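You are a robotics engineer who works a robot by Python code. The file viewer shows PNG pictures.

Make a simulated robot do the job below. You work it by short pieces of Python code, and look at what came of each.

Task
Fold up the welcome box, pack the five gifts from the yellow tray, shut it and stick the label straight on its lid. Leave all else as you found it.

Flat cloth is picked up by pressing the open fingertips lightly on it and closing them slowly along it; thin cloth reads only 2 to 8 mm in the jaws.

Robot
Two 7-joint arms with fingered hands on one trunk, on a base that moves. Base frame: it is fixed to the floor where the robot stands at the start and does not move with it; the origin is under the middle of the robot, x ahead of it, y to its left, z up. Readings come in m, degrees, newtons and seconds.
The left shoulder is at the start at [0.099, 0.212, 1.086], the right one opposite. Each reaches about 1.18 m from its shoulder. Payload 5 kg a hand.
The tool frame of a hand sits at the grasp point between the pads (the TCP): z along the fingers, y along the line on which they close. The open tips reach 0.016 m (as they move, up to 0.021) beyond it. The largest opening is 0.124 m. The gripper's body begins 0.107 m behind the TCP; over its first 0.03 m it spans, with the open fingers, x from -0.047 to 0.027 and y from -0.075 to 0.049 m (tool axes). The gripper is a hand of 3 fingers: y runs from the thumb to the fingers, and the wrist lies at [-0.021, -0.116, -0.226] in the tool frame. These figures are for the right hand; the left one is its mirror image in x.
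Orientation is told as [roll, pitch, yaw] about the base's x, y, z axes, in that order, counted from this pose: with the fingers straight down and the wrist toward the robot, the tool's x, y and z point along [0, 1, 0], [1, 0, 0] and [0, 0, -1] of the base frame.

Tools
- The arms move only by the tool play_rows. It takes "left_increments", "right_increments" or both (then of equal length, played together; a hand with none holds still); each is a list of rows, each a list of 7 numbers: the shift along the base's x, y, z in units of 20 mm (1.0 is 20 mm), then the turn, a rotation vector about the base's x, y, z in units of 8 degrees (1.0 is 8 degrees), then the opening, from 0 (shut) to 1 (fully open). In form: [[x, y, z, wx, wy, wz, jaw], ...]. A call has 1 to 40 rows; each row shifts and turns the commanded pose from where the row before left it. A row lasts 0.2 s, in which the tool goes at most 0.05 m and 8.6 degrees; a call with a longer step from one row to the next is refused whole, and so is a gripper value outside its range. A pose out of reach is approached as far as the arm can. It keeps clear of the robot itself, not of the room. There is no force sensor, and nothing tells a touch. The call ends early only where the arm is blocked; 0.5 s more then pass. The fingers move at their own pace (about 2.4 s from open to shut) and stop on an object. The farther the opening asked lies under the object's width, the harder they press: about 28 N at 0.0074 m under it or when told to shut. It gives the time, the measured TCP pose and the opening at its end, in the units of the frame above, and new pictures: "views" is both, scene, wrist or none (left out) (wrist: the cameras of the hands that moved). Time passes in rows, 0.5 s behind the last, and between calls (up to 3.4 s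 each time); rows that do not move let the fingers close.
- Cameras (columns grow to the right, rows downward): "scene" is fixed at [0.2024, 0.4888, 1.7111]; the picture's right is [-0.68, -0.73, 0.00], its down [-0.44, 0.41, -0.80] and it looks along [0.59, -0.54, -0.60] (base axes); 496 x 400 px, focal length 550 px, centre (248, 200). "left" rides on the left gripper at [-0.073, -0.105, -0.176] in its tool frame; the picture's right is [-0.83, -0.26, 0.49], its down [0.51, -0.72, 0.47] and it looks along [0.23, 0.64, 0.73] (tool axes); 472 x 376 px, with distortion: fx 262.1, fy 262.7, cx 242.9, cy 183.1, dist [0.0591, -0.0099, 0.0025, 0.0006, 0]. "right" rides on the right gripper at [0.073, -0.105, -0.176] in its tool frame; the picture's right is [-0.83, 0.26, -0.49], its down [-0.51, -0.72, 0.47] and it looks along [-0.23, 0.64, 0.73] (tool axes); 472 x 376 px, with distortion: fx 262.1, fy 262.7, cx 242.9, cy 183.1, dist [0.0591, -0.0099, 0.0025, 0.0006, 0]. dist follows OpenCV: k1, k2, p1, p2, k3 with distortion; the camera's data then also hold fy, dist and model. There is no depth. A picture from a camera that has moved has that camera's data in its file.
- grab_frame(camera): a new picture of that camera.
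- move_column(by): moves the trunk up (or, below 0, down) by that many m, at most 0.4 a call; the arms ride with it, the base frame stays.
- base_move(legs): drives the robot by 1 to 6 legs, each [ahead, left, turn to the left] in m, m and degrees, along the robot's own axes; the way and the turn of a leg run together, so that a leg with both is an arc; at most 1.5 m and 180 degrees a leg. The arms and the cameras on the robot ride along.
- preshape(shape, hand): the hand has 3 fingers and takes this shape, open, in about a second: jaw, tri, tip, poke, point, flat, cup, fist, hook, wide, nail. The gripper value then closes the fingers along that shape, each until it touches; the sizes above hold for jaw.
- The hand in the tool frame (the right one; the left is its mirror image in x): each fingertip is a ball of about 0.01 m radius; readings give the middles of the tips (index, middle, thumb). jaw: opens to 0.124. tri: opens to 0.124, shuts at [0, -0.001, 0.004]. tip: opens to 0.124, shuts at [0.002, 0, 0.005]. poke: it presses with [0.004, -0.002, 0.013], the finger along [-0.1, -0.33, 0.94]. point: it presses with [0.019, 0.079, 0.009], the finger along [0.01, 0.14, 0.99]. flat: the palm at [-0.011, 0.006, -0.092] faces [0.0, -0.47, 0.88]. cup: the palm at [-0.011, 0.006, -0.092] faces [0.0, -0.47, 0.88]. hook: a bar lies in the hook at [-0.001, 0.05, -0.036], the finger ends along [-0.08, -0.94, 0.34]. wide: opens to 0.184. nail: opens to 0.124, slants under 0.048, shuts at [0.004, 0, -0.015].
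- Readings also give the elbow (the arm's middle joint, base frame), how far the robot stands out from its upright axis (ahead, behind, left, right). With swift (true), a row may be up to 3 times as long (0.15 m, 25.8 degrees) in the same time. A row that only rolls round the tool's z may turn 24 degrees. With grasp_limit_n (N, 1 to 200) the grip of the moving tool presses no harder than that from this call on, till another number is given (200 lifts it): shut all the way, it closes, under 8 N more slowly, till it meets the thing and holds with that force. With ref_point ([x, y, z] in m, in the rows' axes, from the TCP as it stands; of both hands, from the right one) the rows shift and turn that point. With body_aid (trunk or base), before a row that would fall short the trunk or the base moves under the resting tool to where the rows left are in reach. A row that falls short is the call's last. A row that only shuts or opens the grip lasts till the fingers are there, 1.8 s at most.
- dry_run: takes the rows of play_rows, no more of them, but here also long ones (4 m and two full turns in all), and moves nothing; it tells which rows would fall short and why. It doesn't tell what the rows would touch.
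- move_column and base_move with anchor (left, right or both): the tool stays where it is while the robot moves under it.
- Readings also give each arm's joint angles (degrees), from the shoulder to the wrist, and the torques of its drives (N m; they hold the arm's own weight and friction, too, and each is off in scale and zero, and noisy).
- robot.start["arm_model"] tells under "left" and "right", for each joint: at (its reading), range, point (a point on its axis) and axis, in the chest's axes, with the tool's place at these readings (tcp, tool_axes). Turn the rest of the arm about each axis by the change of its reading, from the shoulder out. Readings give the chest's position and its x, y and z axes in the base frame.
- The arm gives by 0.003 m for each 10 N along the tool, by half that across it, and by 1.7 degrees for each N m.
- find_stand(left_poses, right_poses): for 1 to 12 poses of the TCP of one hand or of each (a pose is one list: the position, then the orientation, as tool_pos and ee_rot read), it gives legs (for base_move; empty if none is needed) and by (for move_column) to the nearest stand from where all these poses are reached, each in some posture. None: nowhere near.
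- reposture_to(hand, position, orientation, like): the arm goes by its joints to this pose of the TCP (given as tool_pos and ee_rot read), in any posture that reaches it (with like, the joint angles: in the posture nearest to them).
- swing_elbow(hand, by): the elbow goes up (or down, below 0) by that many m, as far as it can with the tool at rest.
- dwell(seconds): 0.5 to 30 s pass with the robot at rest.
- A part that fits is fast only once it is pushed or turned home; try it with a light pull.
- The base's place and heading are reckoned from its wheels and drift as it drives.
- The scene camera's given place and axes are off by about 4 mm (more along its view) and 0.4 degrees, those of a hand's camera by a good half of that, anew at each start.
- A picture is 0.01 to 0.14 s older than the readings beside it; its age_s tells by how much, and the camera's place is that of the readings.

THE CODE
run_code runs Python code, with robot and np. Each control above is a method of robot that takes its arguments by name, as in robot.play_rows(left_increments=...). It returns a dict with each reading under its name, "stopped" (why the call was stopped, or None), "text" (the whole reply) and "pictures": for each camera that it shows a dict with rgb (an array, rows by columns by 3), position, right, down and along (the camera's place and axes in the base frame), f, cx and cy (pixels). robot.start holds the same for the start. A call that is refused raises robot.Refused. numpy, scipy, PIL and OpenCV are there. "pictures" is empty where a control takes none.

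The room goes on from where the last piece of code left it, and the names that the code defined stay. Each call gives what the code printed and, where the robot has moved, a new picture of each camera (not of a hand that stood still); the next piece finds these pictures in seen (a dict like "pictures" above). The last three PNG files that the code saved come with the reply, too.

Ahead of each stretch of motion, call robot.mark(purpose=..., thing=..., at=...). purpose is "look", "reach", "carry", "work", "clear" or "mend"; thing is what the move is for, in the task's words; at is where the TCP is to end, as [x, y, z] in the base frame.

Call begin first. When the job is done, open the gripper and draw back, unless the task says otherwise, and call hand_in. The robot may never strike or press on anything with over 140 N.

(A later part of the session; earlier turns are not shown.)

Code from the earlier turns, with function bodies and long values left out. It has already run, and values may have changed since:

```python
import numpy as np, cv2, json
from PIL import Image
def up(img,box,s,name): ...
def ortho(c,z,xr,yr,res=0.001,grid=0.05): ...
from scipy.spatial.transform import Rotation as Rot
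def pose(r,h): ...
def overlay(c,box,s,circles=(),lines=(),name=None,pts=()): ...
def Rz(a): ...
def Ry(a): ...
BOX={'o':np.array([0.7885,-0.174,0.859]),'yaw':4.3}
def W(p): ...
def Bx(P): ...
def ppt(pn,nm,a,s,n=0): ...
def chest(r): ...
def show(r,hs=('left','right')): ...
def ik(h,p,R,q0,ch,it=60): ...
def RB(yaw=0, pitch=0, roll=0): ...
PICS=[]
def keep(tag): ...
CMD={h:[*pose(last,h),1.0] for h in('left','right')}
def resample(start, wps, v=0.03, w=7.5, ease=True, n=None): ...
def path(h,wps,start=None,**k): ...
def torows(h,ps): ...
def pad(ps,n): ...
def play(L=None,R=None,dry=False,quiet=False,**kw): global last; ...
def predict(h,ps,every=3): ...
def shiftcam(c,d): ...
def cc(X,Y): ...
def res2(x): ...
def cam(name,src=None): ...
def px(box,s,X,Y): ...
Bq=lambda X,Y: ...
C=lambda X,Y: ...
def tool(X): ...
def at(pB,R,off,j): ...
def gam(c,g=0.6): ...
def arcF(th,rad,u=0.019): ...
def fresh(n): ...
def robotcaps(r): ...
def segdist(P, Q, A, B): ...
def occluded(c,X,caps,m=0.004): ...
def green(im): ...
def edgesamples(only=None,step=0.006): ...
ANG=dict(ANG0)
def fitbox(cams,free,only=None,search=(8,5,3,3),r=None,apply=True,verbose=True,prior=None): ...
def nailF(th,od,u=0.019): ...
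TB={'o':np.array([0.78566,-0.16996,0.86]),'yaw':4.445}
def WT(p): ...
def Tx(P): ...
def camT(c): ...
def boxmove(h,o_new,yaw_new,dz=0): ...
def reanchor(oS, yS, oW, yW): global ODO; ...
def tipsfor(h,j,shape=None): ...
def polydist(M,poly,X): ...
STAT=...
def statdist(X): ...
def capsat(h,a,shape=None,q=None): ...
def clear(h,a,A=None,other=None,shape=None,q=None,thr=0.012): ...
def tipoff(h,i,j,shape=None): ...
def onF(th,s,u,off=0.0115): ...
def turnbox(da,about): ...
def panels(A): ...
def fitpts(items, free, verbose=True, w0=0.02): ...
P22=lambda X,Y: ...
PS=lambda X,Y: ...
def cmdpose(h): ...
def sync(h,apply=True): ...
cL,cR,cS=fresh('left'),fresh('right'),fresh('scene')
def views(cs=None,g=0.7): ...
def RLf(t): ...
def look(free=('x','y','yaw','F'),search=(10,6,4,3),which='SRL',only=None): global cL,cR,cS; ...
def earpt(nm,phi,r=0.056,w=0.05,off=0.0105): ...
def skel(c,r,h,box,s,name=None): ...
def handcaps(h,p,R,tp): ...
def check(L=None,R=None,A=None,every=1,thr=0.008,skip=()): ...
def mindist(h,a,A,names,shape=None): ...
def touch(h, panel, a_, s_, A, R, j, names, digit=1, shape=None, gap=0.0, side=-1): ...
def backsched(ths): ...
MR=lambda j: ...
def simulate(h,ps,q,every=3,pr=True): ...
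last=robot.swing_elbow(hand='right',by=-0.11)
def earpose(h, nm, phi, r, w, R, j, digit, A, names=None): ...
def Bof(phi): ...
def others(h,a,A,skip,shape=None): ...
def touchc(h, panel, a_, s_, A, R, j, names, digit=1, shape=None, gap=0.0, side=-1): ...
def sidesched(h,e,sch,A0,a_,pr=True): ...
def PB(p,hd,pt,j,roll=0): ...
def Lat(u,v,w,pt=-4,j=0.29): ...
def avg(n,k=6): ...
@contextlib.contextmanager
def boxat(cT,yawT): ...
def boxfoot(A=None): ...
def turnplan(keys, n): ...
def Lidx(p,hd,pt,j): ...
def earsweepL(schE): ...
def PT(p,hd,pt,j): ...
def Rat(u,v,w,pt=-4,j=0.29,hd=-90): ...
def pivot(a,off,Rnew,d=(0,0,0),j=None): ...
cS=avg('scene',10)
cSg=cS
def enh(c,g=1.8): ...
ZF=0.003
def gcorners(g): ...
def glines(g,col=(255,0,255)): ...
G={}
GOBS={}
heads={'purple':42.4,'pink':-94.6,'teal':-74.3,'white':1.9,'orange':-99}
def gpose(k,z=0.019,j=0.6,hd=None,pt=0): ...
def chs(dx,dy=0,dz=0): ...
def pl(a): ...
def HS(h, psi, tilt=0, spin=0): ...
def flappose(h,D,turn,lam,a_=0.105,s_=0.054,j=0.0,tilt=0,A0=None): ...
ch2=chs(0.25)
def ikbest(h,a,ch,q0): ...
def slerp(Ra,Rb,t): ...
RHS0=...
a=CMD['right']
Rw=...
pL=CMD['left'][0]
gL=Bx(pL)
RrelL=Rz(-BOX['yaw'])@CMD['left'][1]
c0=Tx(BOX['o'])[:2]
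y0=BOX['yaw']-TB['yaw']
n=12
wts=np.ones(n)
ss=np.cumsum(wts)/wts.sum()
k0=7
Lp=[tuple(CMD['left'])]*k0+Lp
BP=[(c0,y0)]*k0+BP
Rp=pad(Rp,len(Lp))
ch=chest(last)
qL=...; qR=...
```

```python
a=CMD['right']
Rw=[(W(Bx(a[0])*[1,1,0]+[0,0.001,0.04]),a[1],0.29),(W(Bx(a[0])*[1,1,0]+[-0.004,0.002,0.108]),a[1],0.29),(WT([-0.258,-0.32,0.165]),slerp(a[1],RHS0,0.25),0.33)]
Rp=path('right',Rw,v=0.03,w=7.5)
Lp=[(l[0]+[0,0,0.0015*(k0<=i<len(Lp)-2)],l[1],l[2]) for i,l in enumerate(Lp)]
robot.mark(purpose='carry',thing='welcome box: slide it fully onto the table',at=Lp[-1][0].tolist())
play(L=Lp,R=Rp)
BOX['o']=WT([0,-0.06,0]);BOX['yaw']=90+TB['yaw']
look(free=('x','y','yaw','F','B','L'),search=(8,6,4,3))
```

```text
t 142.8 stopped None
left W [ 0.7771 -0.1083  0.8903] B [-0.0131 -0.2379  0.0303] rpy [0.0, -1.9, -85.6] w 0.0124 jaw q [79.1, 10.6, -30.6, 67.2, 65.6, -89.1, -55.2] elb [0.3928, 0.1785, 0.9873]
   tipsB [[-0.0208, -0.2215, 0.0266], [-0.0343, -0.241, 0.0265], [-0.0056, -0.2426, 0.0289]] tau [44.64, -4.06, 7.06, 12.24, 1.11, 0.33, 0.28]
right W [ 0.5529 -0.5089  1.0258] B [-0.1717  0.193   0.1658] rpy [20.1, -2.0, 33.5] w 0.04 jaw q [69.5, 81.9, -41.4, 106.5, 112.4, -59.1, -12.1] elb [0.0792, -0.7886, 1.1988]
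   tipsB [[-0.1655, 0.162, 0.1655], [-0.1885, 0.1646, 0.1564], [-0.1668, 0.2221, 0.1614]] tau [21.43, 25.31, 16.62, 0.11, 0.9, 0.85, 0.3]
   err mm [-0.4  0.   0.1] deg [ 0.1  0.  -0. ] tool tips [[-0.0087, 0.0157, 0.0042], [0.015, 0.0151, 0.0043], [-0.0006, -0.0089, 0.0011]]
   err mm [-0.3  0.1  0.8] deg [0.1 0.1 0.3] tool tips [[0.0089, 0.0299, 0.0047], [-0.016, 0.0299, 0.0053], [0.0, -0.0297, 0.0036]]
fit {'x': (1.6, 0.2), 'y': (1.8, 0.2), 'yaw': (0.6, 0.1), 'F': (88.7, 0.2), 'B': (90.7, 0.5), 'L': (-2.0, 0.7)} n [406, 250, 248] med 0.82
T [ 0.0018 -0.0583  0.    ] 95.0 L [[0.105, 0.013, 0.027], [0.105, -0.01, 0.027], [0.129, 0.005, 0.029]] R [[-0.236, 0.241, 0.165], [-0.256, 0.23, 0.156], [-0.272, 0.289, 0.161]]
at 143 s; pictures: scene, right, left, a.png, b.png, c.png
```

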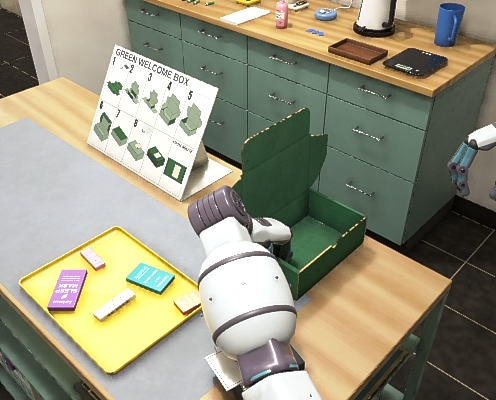

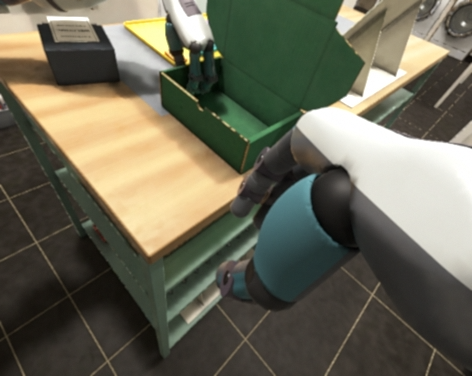

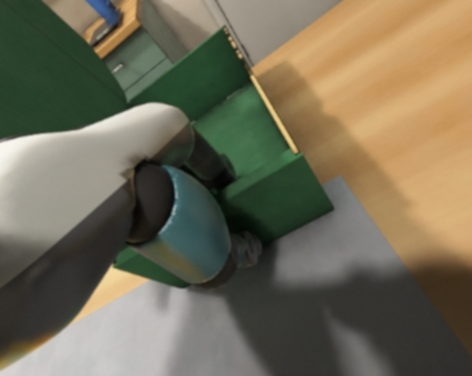

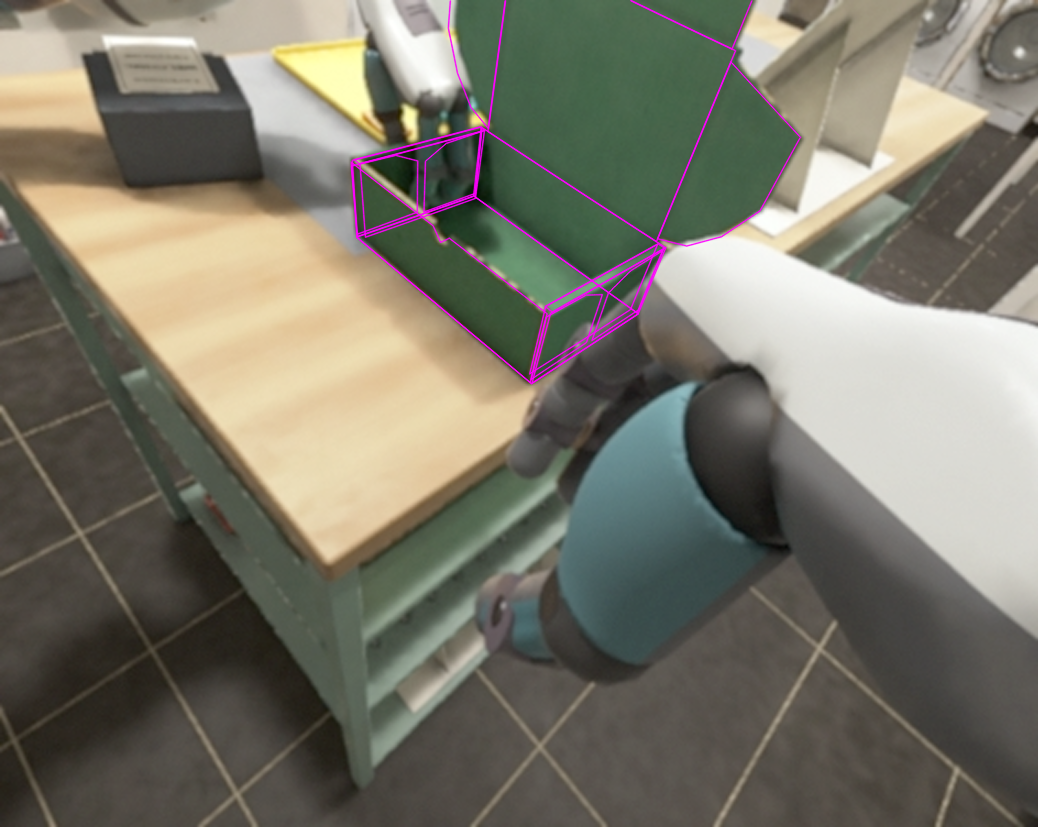

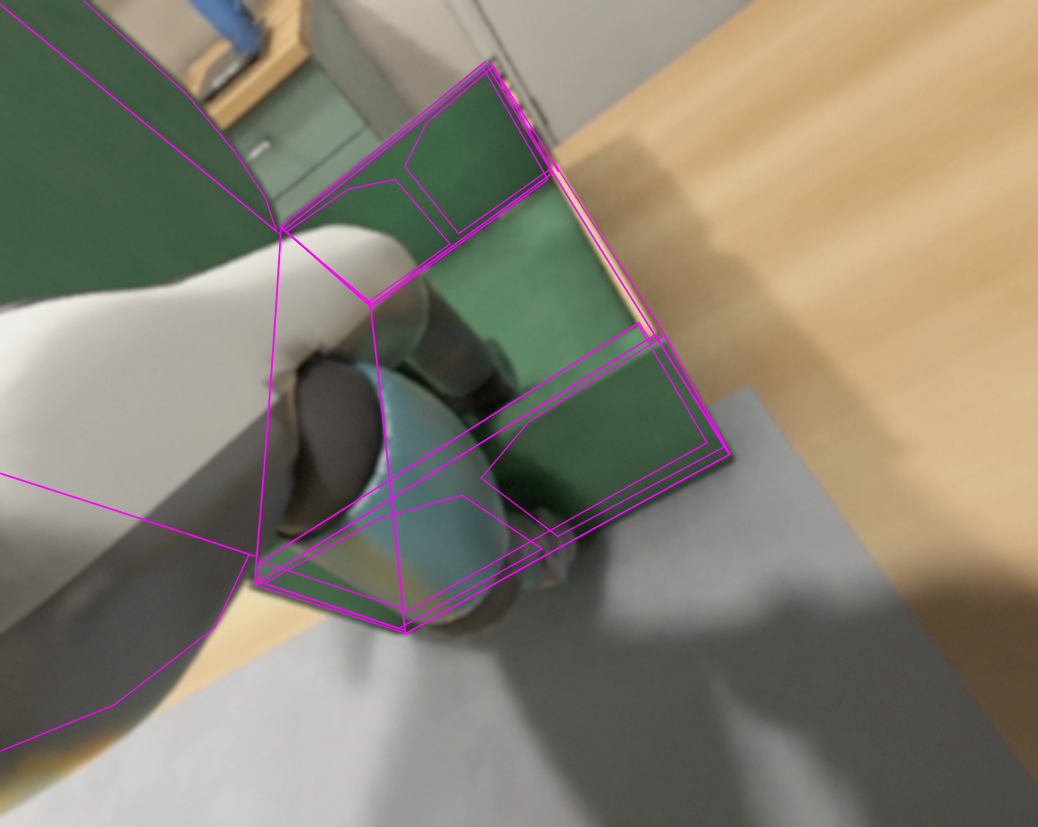

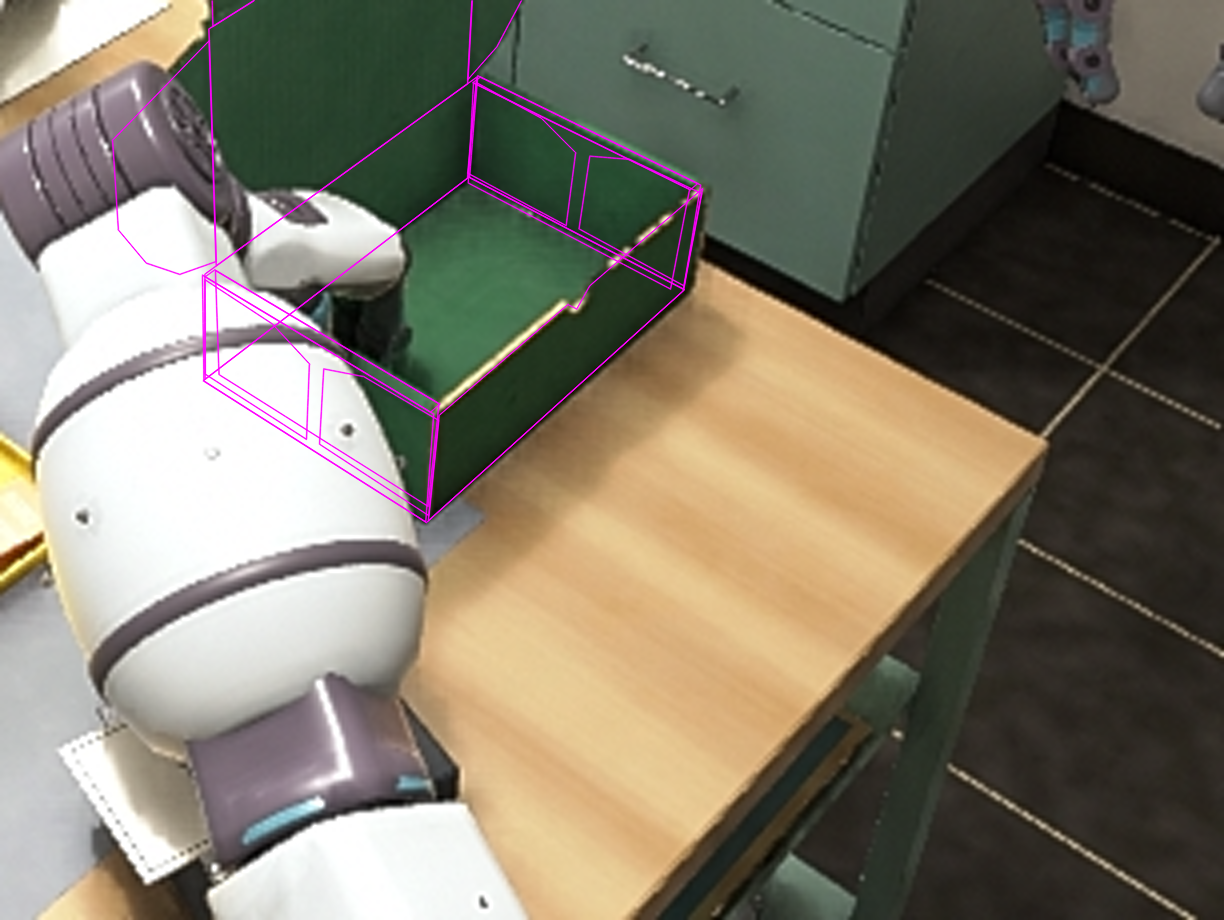

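```python
a=CMD['left'];opn=(a[0].copy(),a[1],0.27)
Lw=[PB([0.124,0.012,0.06],180,1,0.3),PB([0.128,0.018,0.112],181,0,0.32),PT([-0.045,0.17,0.14],-82,0,0.5),PT([-0.062,0.262,0.135],-75,0,0.62)]
Lp=[opn]+path('left',Lw,start=opn,v=0.032,w=7)
w_=check(L=Lp,thr=0.015)
# the ride
a=Lp[-1]
for dx in (0.05,0.1,0.15,0.2,0.25):
    print(dx,clear('left',(a[0]+[dx,0,0],a[1],a[2]),thr=0.04),clear('right',(CMD['right'][0]+[dx,0,0],CMD['right'][1],0.33),thr=0.05))
if w_>=5:
    robot.mark(purpose='clear',thing='welcome box',at=Lp[-1][0].tolist())
    play(L=Lp)
    look(free=('x','y','yaw','F','B','L'),search=(4,3))
```

```text
0  L {base: (idx2, 15), eFf: (idx2, 15), Sf: (thb2, 15), If: (idx2, 9)}
1  L {eFf: (idx2, 14), eBf: (mid2, 14), If: (idx2, 8)}
2  L {eFf: (idx2, 12), Sf: (idx2, 13), Rf: (idx2, 7), If: (idx2, 6)}
rows 11 worst 6 ('left', [73.0, 28.0, -19.0, 92.0, 70.0, -99.0, -38.0], [0.33, 0.32, 0.98])
0.05 {} {}
0.1 {} {}
0.15 {} {}
0.2 {} {}
0.25 {} {}
t 146.5 stopped None
left W [0.7046 0.0862 0.9939] B [0.3206 0.0596 0.1339] rpy [0.0, -0.1, -70.7] w 0.074 jaw q [73.7, 30.2, -22.1, 91.4, 72.1, -96.4, -37.0] elb [0.3324, 0.3332, 0.988]
   tipsB [[0.2719, 0.0565, 0.1291], [0.277, 0.0326, 0.1289], [0.3685, 0.072, 0.131]] tau [38.96, 5.9, 9.86, 9.27, 0.78, 0.81, 0.32]
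   err mm [ 1.1 -0.2 -1.1] deg [-0.1 -0.  -0.1] tool tips [[-0.009, 0.0479, 0.0049], [0.0154, 0.0489, 0.0051], [-0.0001, -0.0495, 0.0028]]
fit {'x': (-0.2, 0.2), 'y': (-0.6, 0.2), 'yaw': (-0.7, 0.1), 'F': (87.7, 0.3), 'B': (88.0, 0.4), 'L': (1.5, 0.6)} n [510, 311, 341] med 0.67
T [ 0.0015 -0.0589  0.    ] 94.3 L [[0.272, 0.06, 0.129], [0.277, 0.036, 0.129], [0.368, 0.076, 0.131]] R [[-0.237, 0.238, 0.165], [-0.257, 0.227, 0.155], [-0.273, 0.286, 0.16]]
at 147 s; pictures: scene, left, a.png, b.png, c.png
```

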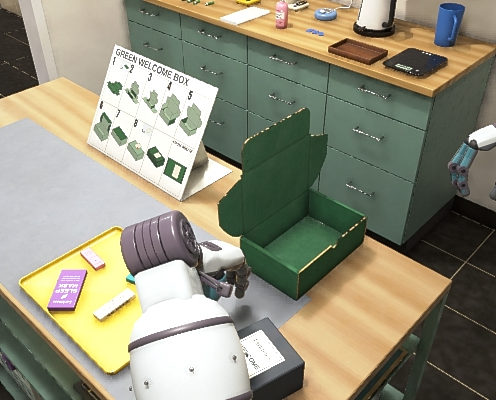

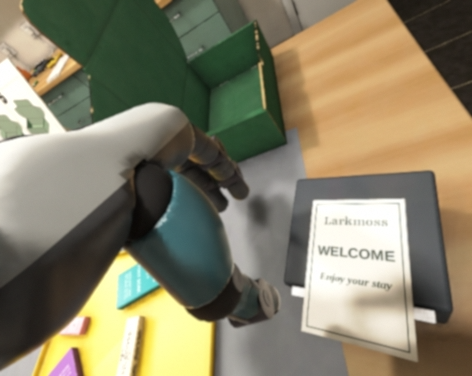

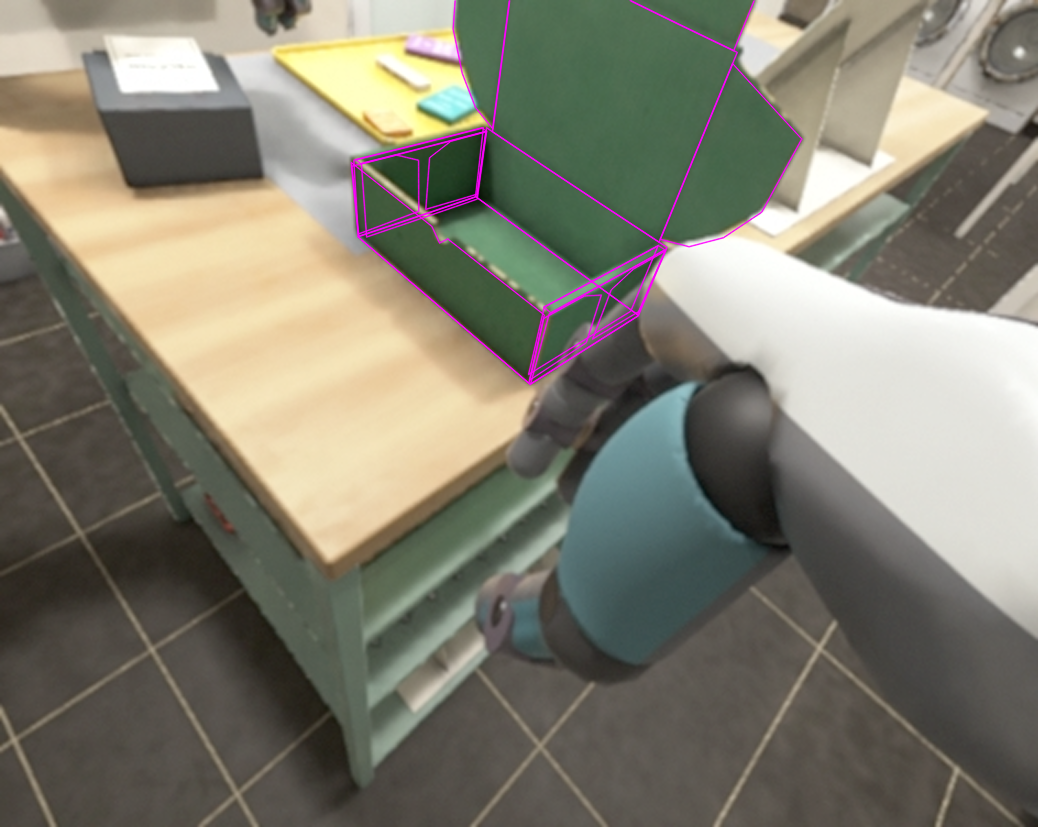

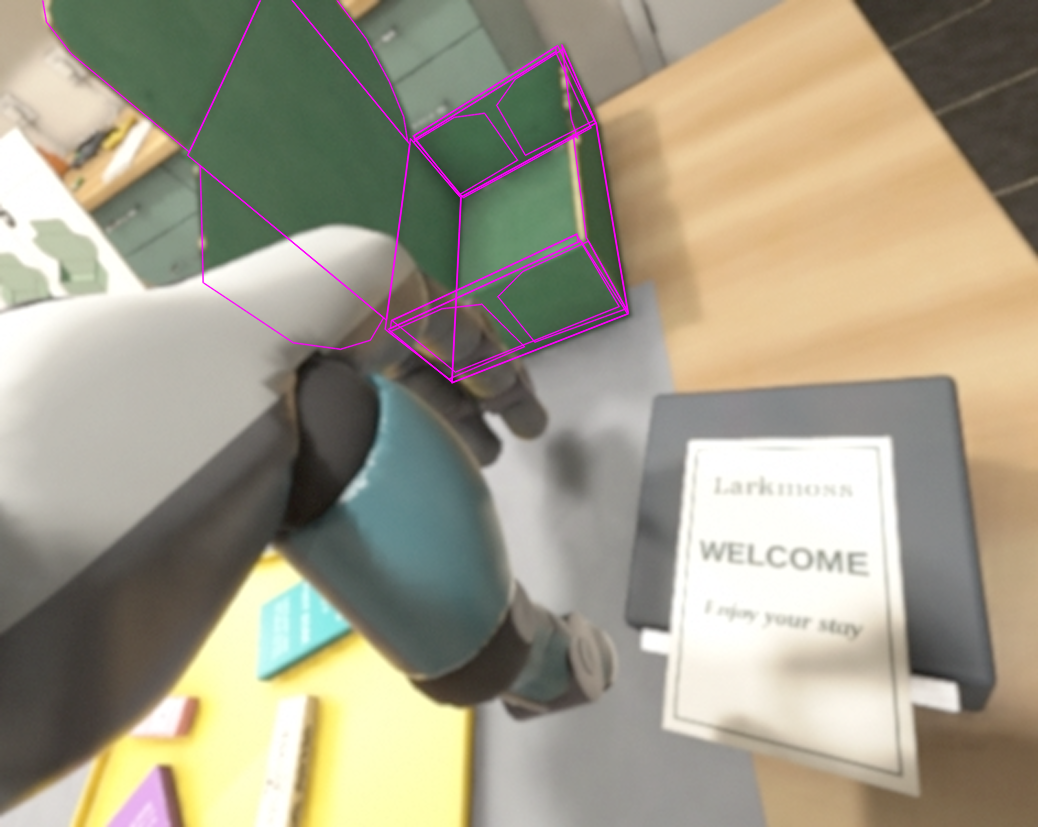

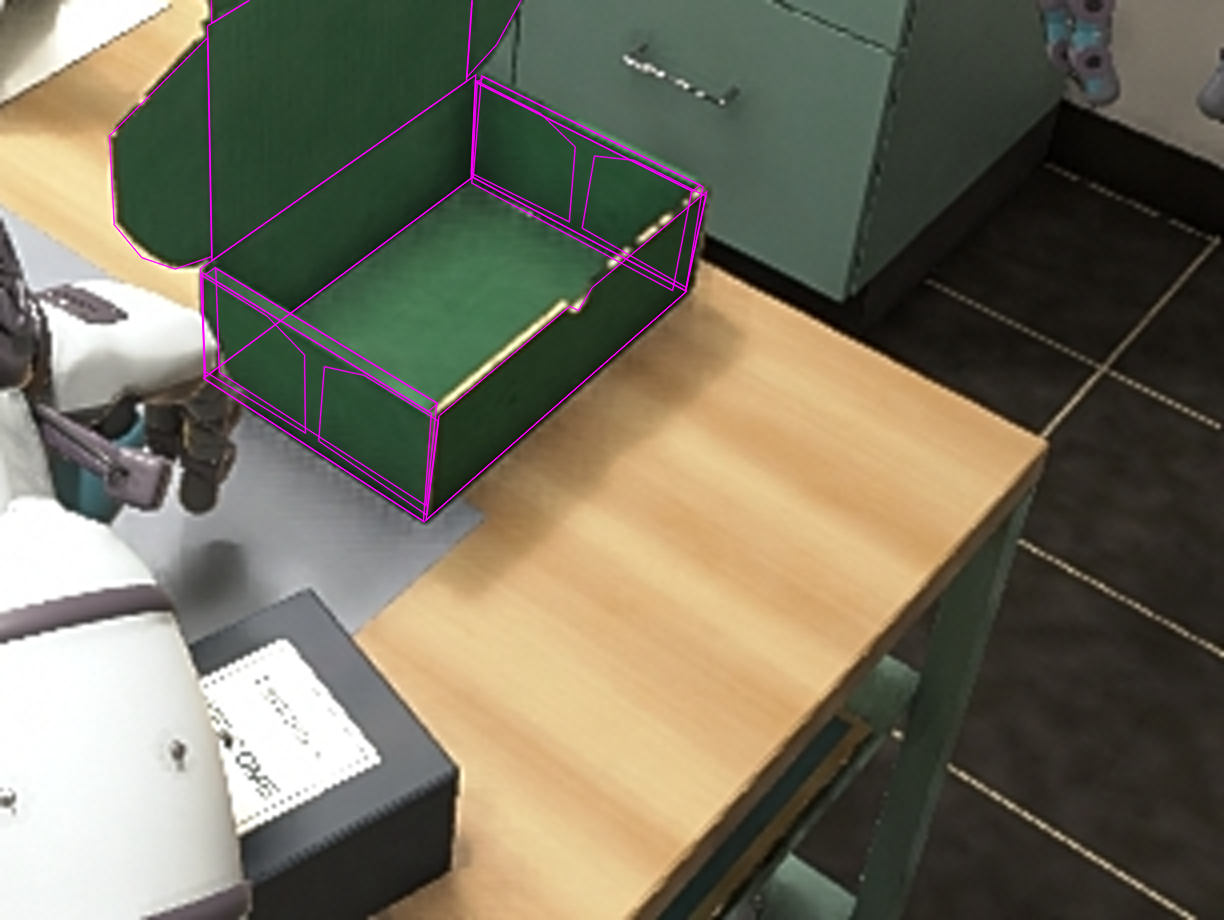

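```python
LAB={n:camT(avg(n,6)) for n in('left','right','scene')}
cSgT=camT(cSg);GOBS_T={k:[(cSgT,p,i) for _,p,i in v] for k,v in GOBS.items()}
# per-camera box fits before the move (to separate camera bias from odometry drift)
pre_={}
for n,cs in(('S',[cS]),('W',[cR,cL]),('R',[cR])):
    o,y,A=fitbox(cs,['x','y','yaw'],search=(3,3),apply=False);pre_[n]=(o,y)
robot.mark(purpose='reach',thing='gifts in the yellow tray',at=(CMD['left'][0]+[0.25,0,0]).tolist())
r=robot.base_move(legs=[[0.25,0,0]]);last=r;print(r['stopped'],r['robot x, y, heading'],r['stands out'],r['chest position'])
for h in('left','right'): CMD[h][0],CMD[h][1]=pose(r,h)
show(r)
cL,cR,cS=fresh('left'),fresh('right'),fresh('scene')
for n,cs in(('S',[cS]),('W',[cR,cL]),('R',[cR]),('L',[cL])):
    o,y,A=fitbox(cs,['x','y','yaw'],search=(8,5,3,3),apply=False);print(n,o,y,pre_.get(n))
views()
```

```text
fit {'x': (-0.1, 0.2), 'y': (0.1, 0.3), 'yaw': (-0.0, 0.1)} n [514] med 0.5
fit {'x': (0.1, 0.2), 'y': (-0.2, 0.3), 'yaw': (-0.0, 0.1)} n [305, 343] med 0.79
fit {'x': (3.0, 0.3), 'y': (1.9, 0.4), 'yaw': (0.0, 0.1)} n [314] med 0.55
None [0.1754, -0.1067, 0.0] [0.83, 0.26, 0.532, 0.762] [0.2233, -0.1062, 1.2585]
t 148.9 stopped None
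left W [0.9466 0.085  0.9939] B [ 0.301  -0.178   0.1339] rpy [0.1, 0.1, -70.9] w 0.0753 jaw q [73.7, 30.2, -22.2, 91.3, 72.1, -96.5, -37.0] elb [0.5745, 0.3337, 0.9909]
   tipsB [[0.2524, -0.1815, 0.1289], [0.2577, -0.2054, 0.1287], [0.3497, -0.1655, 0.1313]] tau [39.27, 5.9, 9.81, 9.25, 0.87, 0.83, 0.24]
right W [ 0.7942 -0.5106  1.026 ] B [-0.2814  0.0187  0.166 ] rpy [20.2, -1.8, 32.9] w 0.04 jaw q [69.4, 82.0, -41.5, 106.6, 112.2, -58.8, -11.6] elb [0.3182, -0.7884, 1.204]
   tipsB [[-0.2583, -0.0028, 0.1656], [-0.2785, -0.0141, 0.1564], [-0.2945, 0.0453, 0.1617]] tau [20.68, 25.24, 16.73, -0.48, 1.02, 1.02, 0.25]
fit {'x': (-0.2, 0.2), 'y': (0.3, 0.3), 'yaw': (-0.0, 0.1)} n [543] med 0.5
S [ 0.79155339 -0.22824691  0.86      ] 94.30828026021196 (array([ 0.79158327, -0.22847403,  0.86      ]), np.float64(94.28967860555323))
fit {'x': (-4.6, 0.1), 'y': (-0.5, 0.2), 'yaw': (-0.3, 0.1)} n [380, 180] med 1.0
W [ 0.78714259 -0.22902331  0.86      ] 94.05870365538689 (array([ 0.79182901, -0.22878462,  0.86      ]), np.float64(94.28316461703774))
fit {'x': (-4.1, 0.1), 'y': (-1.4, 0.2), 'yaw': (-0.2, 0.1)} n [375] med 0.82
R [ 0.78758804 -0.22996201  0.86      ] 94.11249278365644 (array([ 0.79475632, -0.22668511,  0.86      ]), np.float64(94.34539309783821))
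fit {'x': (-7.8, 0.2), 'y': (2.5, 0.4), 'yaw': (-1.1, 0.1)} n [239] med 0.74
L [ 0.78388943 -0.22607636  0.86      ] 93.17886623055082 None
at 149 s; pictures: scene, right, left, a.png, b.png, c.png
```

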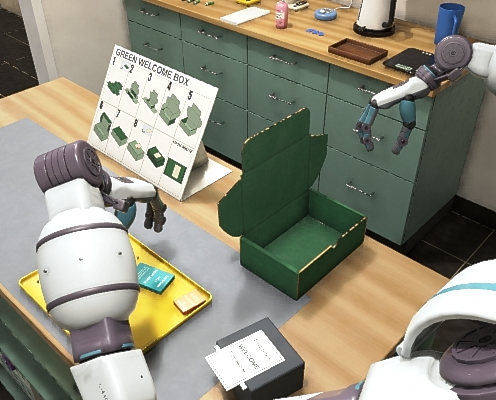

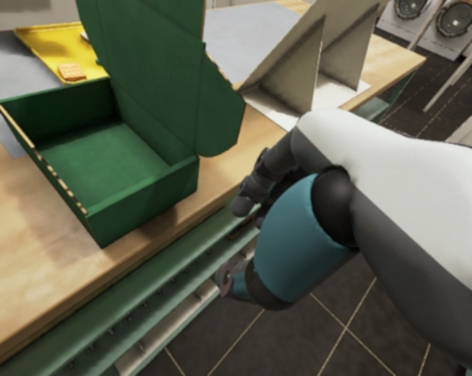

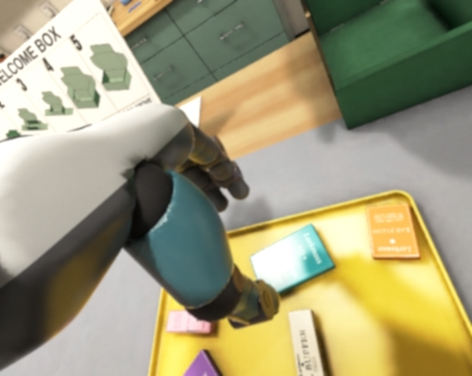

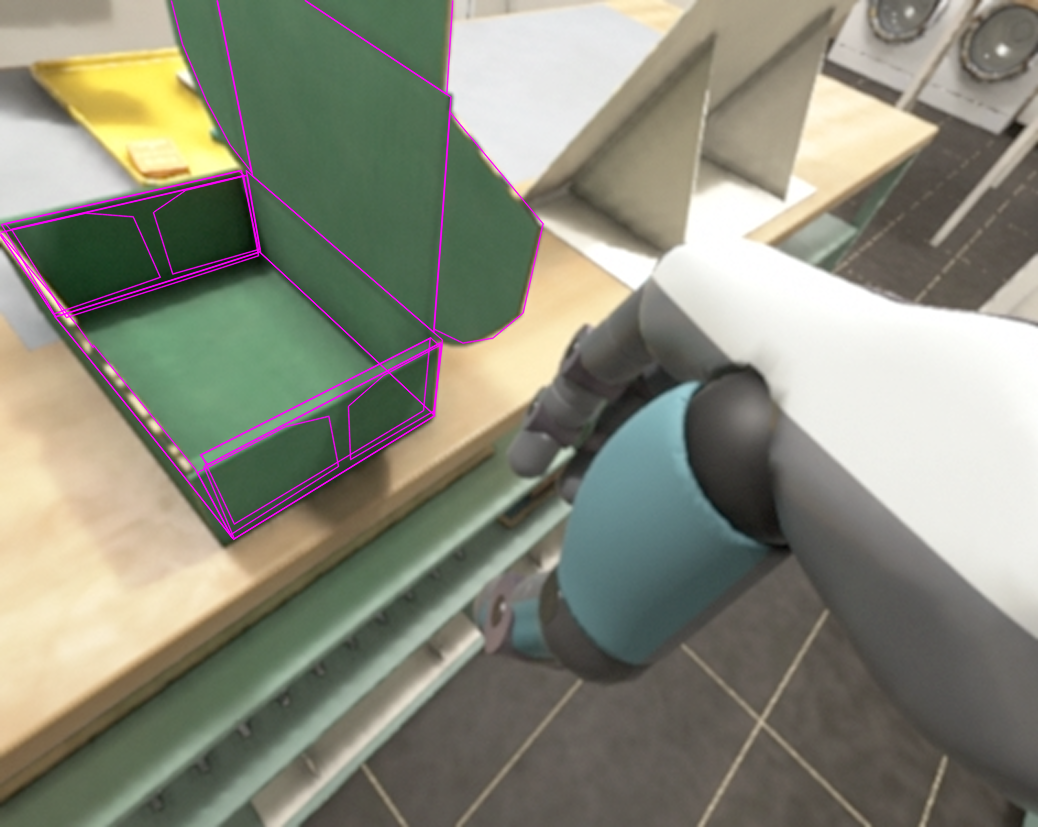

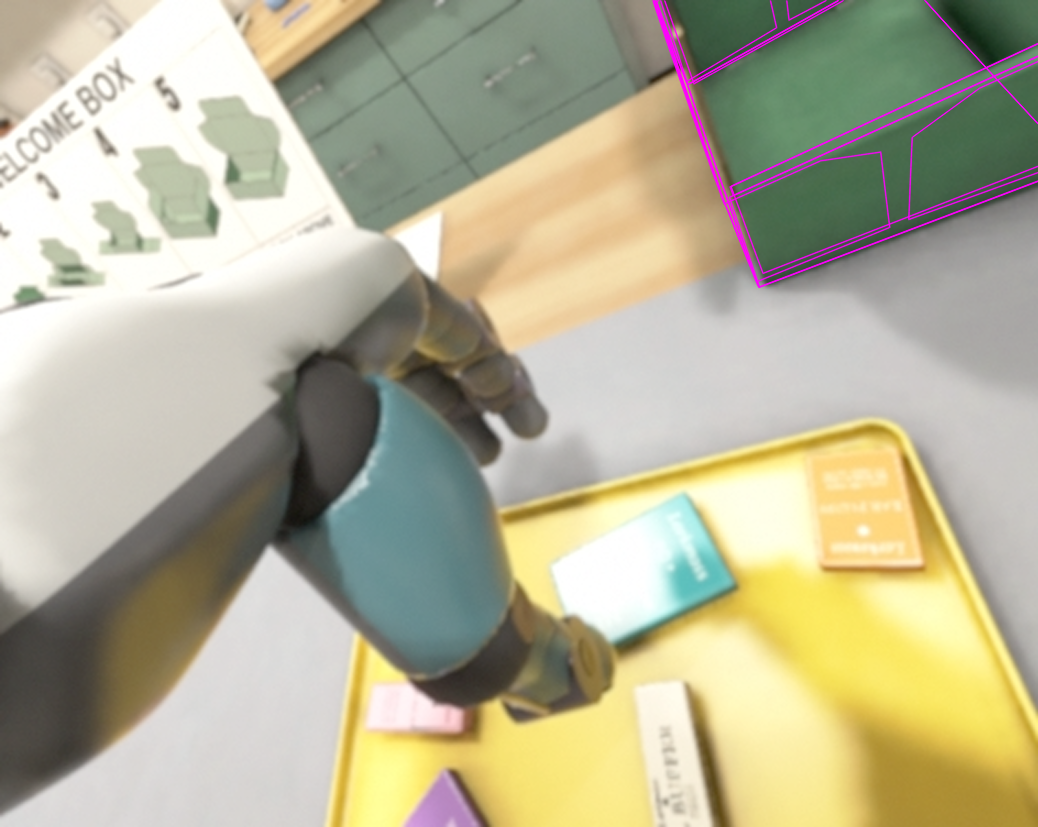

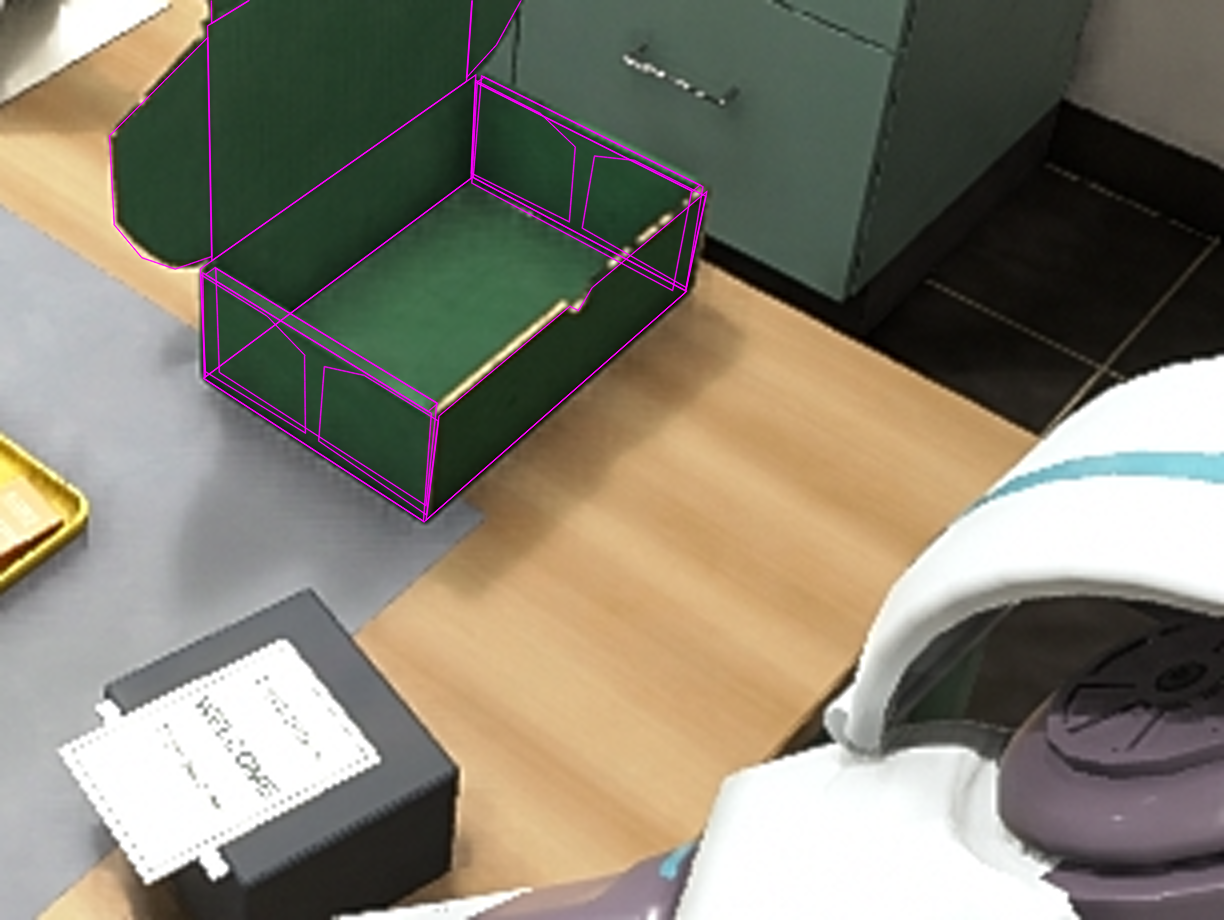

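```python
oS,yS=BOX['o'].copy(),BOX['yaw']
reanchor(oS,yS,oS+np.array([-0.0055,-0.0007,0]),yS-0.25)
cL=avg('left',6);cR=avg('right',4);cS=avg('scene',4)
ls=sum([glines(G[k]) for k in G],[])
bL=(150,170,472,376)
overlay(enh(cL,1.3),bL,4,lines=ls,name='a.png');up(enh(cL,1.3)['rgb'],bL,4,'b.png')
im=ortho(camT(cL),0.0135,(0.02,0.40),(0.15,0.40),0.0004,0.05);Image.fromarray(im).save('c.png')
```

```text
at 149 s; pictures: a.png, b.png, c.png
```

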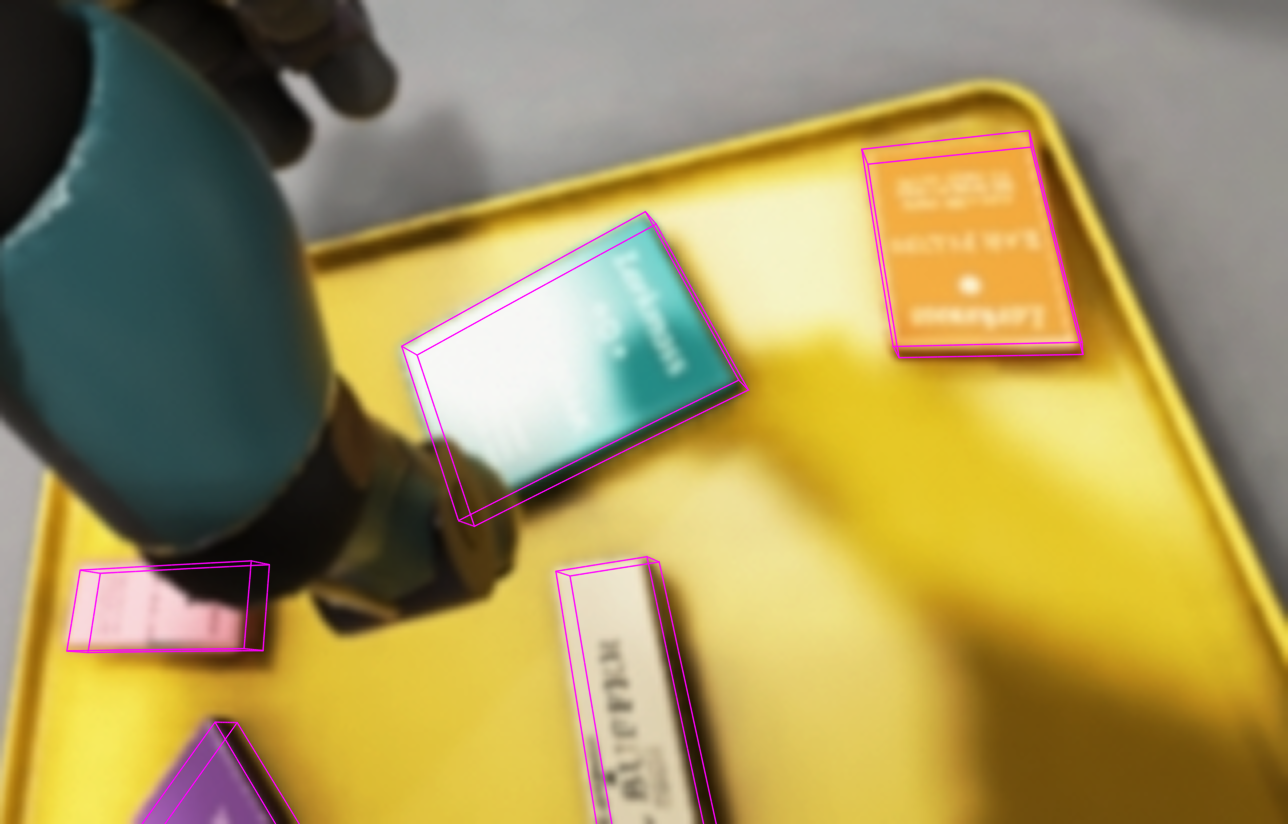

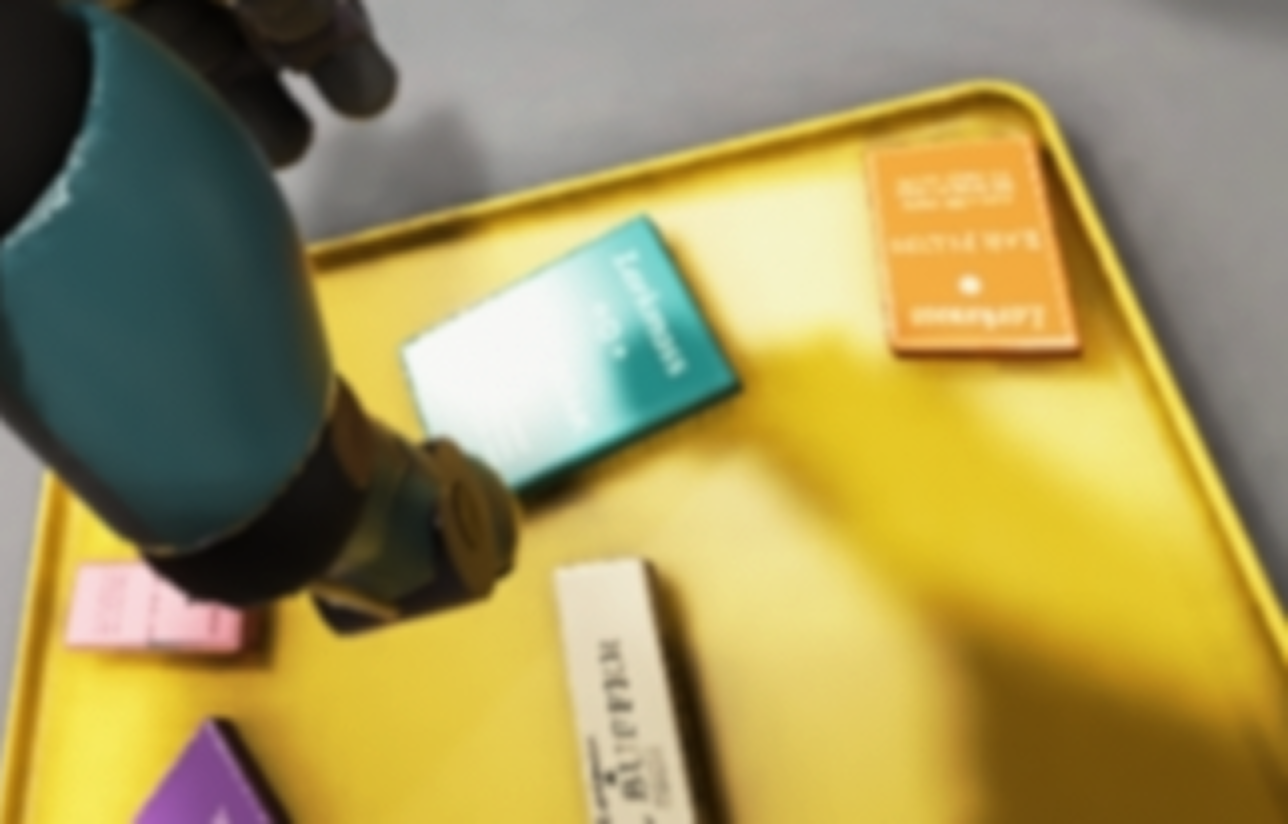

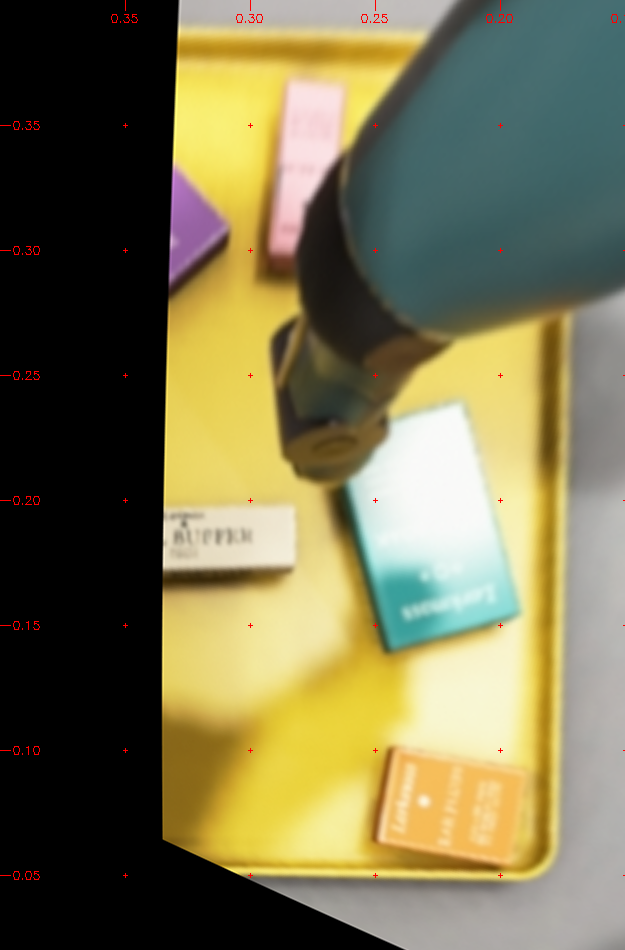

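```python
sync('left');sync('right')
for k,g in G.items(): STAT['g_'+k]=((g[0],g[1],ZF+g[5]/2),(g[3]/2,g[4]/2,g[5]/2),g[2])
STAT['tray']=((0.215,0.305,0.0015),(0.17,0.13,0.0015),0)
STAT['rimR']=((0.215,0.1775,0.006),(0.17,0.002,0.006),-0.5);STAT['rimL']=((0.215,0.432,0.006),(0.17,0.002,0.006),-0.5)
STAT['rimN']=((0.047,0.305,0.006),(0.002,0.13,0.006),-0.5);STAT['rimF']=((0.384,0.305,0.006),(0.002,0.13,0.006),-0.5)
for j in(0.2,0.3,0.5,0.6):
    cp=handcaps('left',np.zeros(3),np.eye(3),tipsfor('left',j))
    print(j,tipsfor('left',j).round(4).tolist(),[(c[3],c[0][1:].round(3).tolist()) for c in cp if c[3] in('idx1','mid1','thb1','thb2')])
def jawfor(gap): return float(np.interp(gap+0.0195,[ (tipsfor('left',j)[:2,1].mean()-tipsfor('left',j)[2,1]) for j in np.linspace(0,1,21)],np.linspace(0,1,21)))
ZG=ZF+0.011+0.0045   # TCP height with the tips on the tray floor
def gp(k,z,j,along=0,across=0,hd=None):
    g=G[k];hd=heads[k] if hd is None else hd;d=Rz(hd)@np.array([across,along,0]);return PT([g[0]+d[0],g[1]+d[1],z],hd,0,j)
jw=jawfor(0.025+0.014);print(jw)
Lp=path('left',[gp('white',0.095,jw+0.08,hd=-28),gp('white',0.045,jw)],v=0.028,w=7.5)
w_=check(L=Lp+[gp('white',ZG,jw)],thr=0.012)
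robot.mark(purpose='reach',thing='gift: white nail buffer',at=gp('white',ZG,jw)[0].tolist())
play(L=Lp)
def gview(ks=None,box=(120,130,420,376),s=4):
    global cL,cS
    cL=avg('left',3);cS=avg('scene',3);ls=sum([glines(G[k]) for k in (ks or G)],[])
    overlay(gam(cL,0.85),box,s,lines=ls,name='a.png')
gview()
```

```text
left cmd offset mm [[0.4, -0.1, 0.5], [0.7, 1.0, 0.7], [0.2, -0.4, 0.3]] measured-cmd [-0.4 -0.2 -0.5]
right cmd offset mm [[0.3, 0.8, -0.8], [0.5, 0.4, -0.3], [0.6, -0.6, -0.5]] measured-cmd [-0.5 -0.2  0.5]
0.2 [[-0.0083, 0.0215, 0.0049], [0.0154, 0.0219, 0.0048], [-0.0, -0.023, 0.0036]] [('idx1', [0.042, -0.041]), ('mid1', [0.053, -0.04]), ('thb1', [-0.041, -0.052]), ('thb2', [-0.039, -0.017])]
0.3 [[-0.0084, 0.0272, 0.0048], [0.0151, 0.0278, 0.0046], [-0.0, -0.0291, 0.0035]] [('idx1', [0.046, -0.042]), ('mid1', [0.057, -0.041]), ('thb1', [-0.045, -0.052]), ('thb2', [-0.043, -0.018])]
0.5 [[-0.0087, 0.0393, 0.0048], [0.0149, 0.0401, 0.0047], [-0.0, -0.0413, 0.0032]] [('idx1', [0.052, -0.044]), ('mid1', [0.064, -0.044]), ('thb1', [-0.051, -0.054]), ('thb2', [-0.053, -0.02])]
0.6 [[-0.0088, 0.0457, 0.0047], [0.015, 0.0464, 0.0049], [-0.0001, -0.0475, 0.0031]] [('idx1', [0.054, -0.045]), ('mid1', [0.068, -0.045]), ('thb1', [-0.052, -0.055]), ('thb2', [-0.057, -0.021])]
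0.3157894736842105
12  L {table: (idx2, 4), tray: (idx2, 1), g_white: (idx2, 6)}
rows 13 worst 1 ('left', [54.0, 32.0, -18.0, 107.0, 23.0, -89.0, 29.0], [0.47, 0.35, 0.9])
t 151.8 stopped None
left W [0.9404 0.1679 0.9051] B [ 0.3852 -0.1819  0.0451] rpy [-0.2, 0.0, 6.1] w 0.0406 jaw q [56.2, 31.6, -17.8, 108.4, 24.0, -91.8, 29.4] elb [0.4774, 0.3464, 0.9081]
   tipsB [[0.378, -0.2112, 0.0402], [0.4017, -0.2111, 0.0411], [0.3842, -0.1521, 0.0422]] tau [30.77, 9.59, 8.9, 10.44, -0.37, 1.04, 0.18]
   err mm [ 1.1 -1.   0.1] deg [-0.2 -0.   0. ] tool tips [[-0.0083, 0.029, 0.0049], [0.0154, 0.0297, 0.0039], [0.0, -0.0298, 0.0029]]
at 152 s; pictures: scene, left, a.png
```

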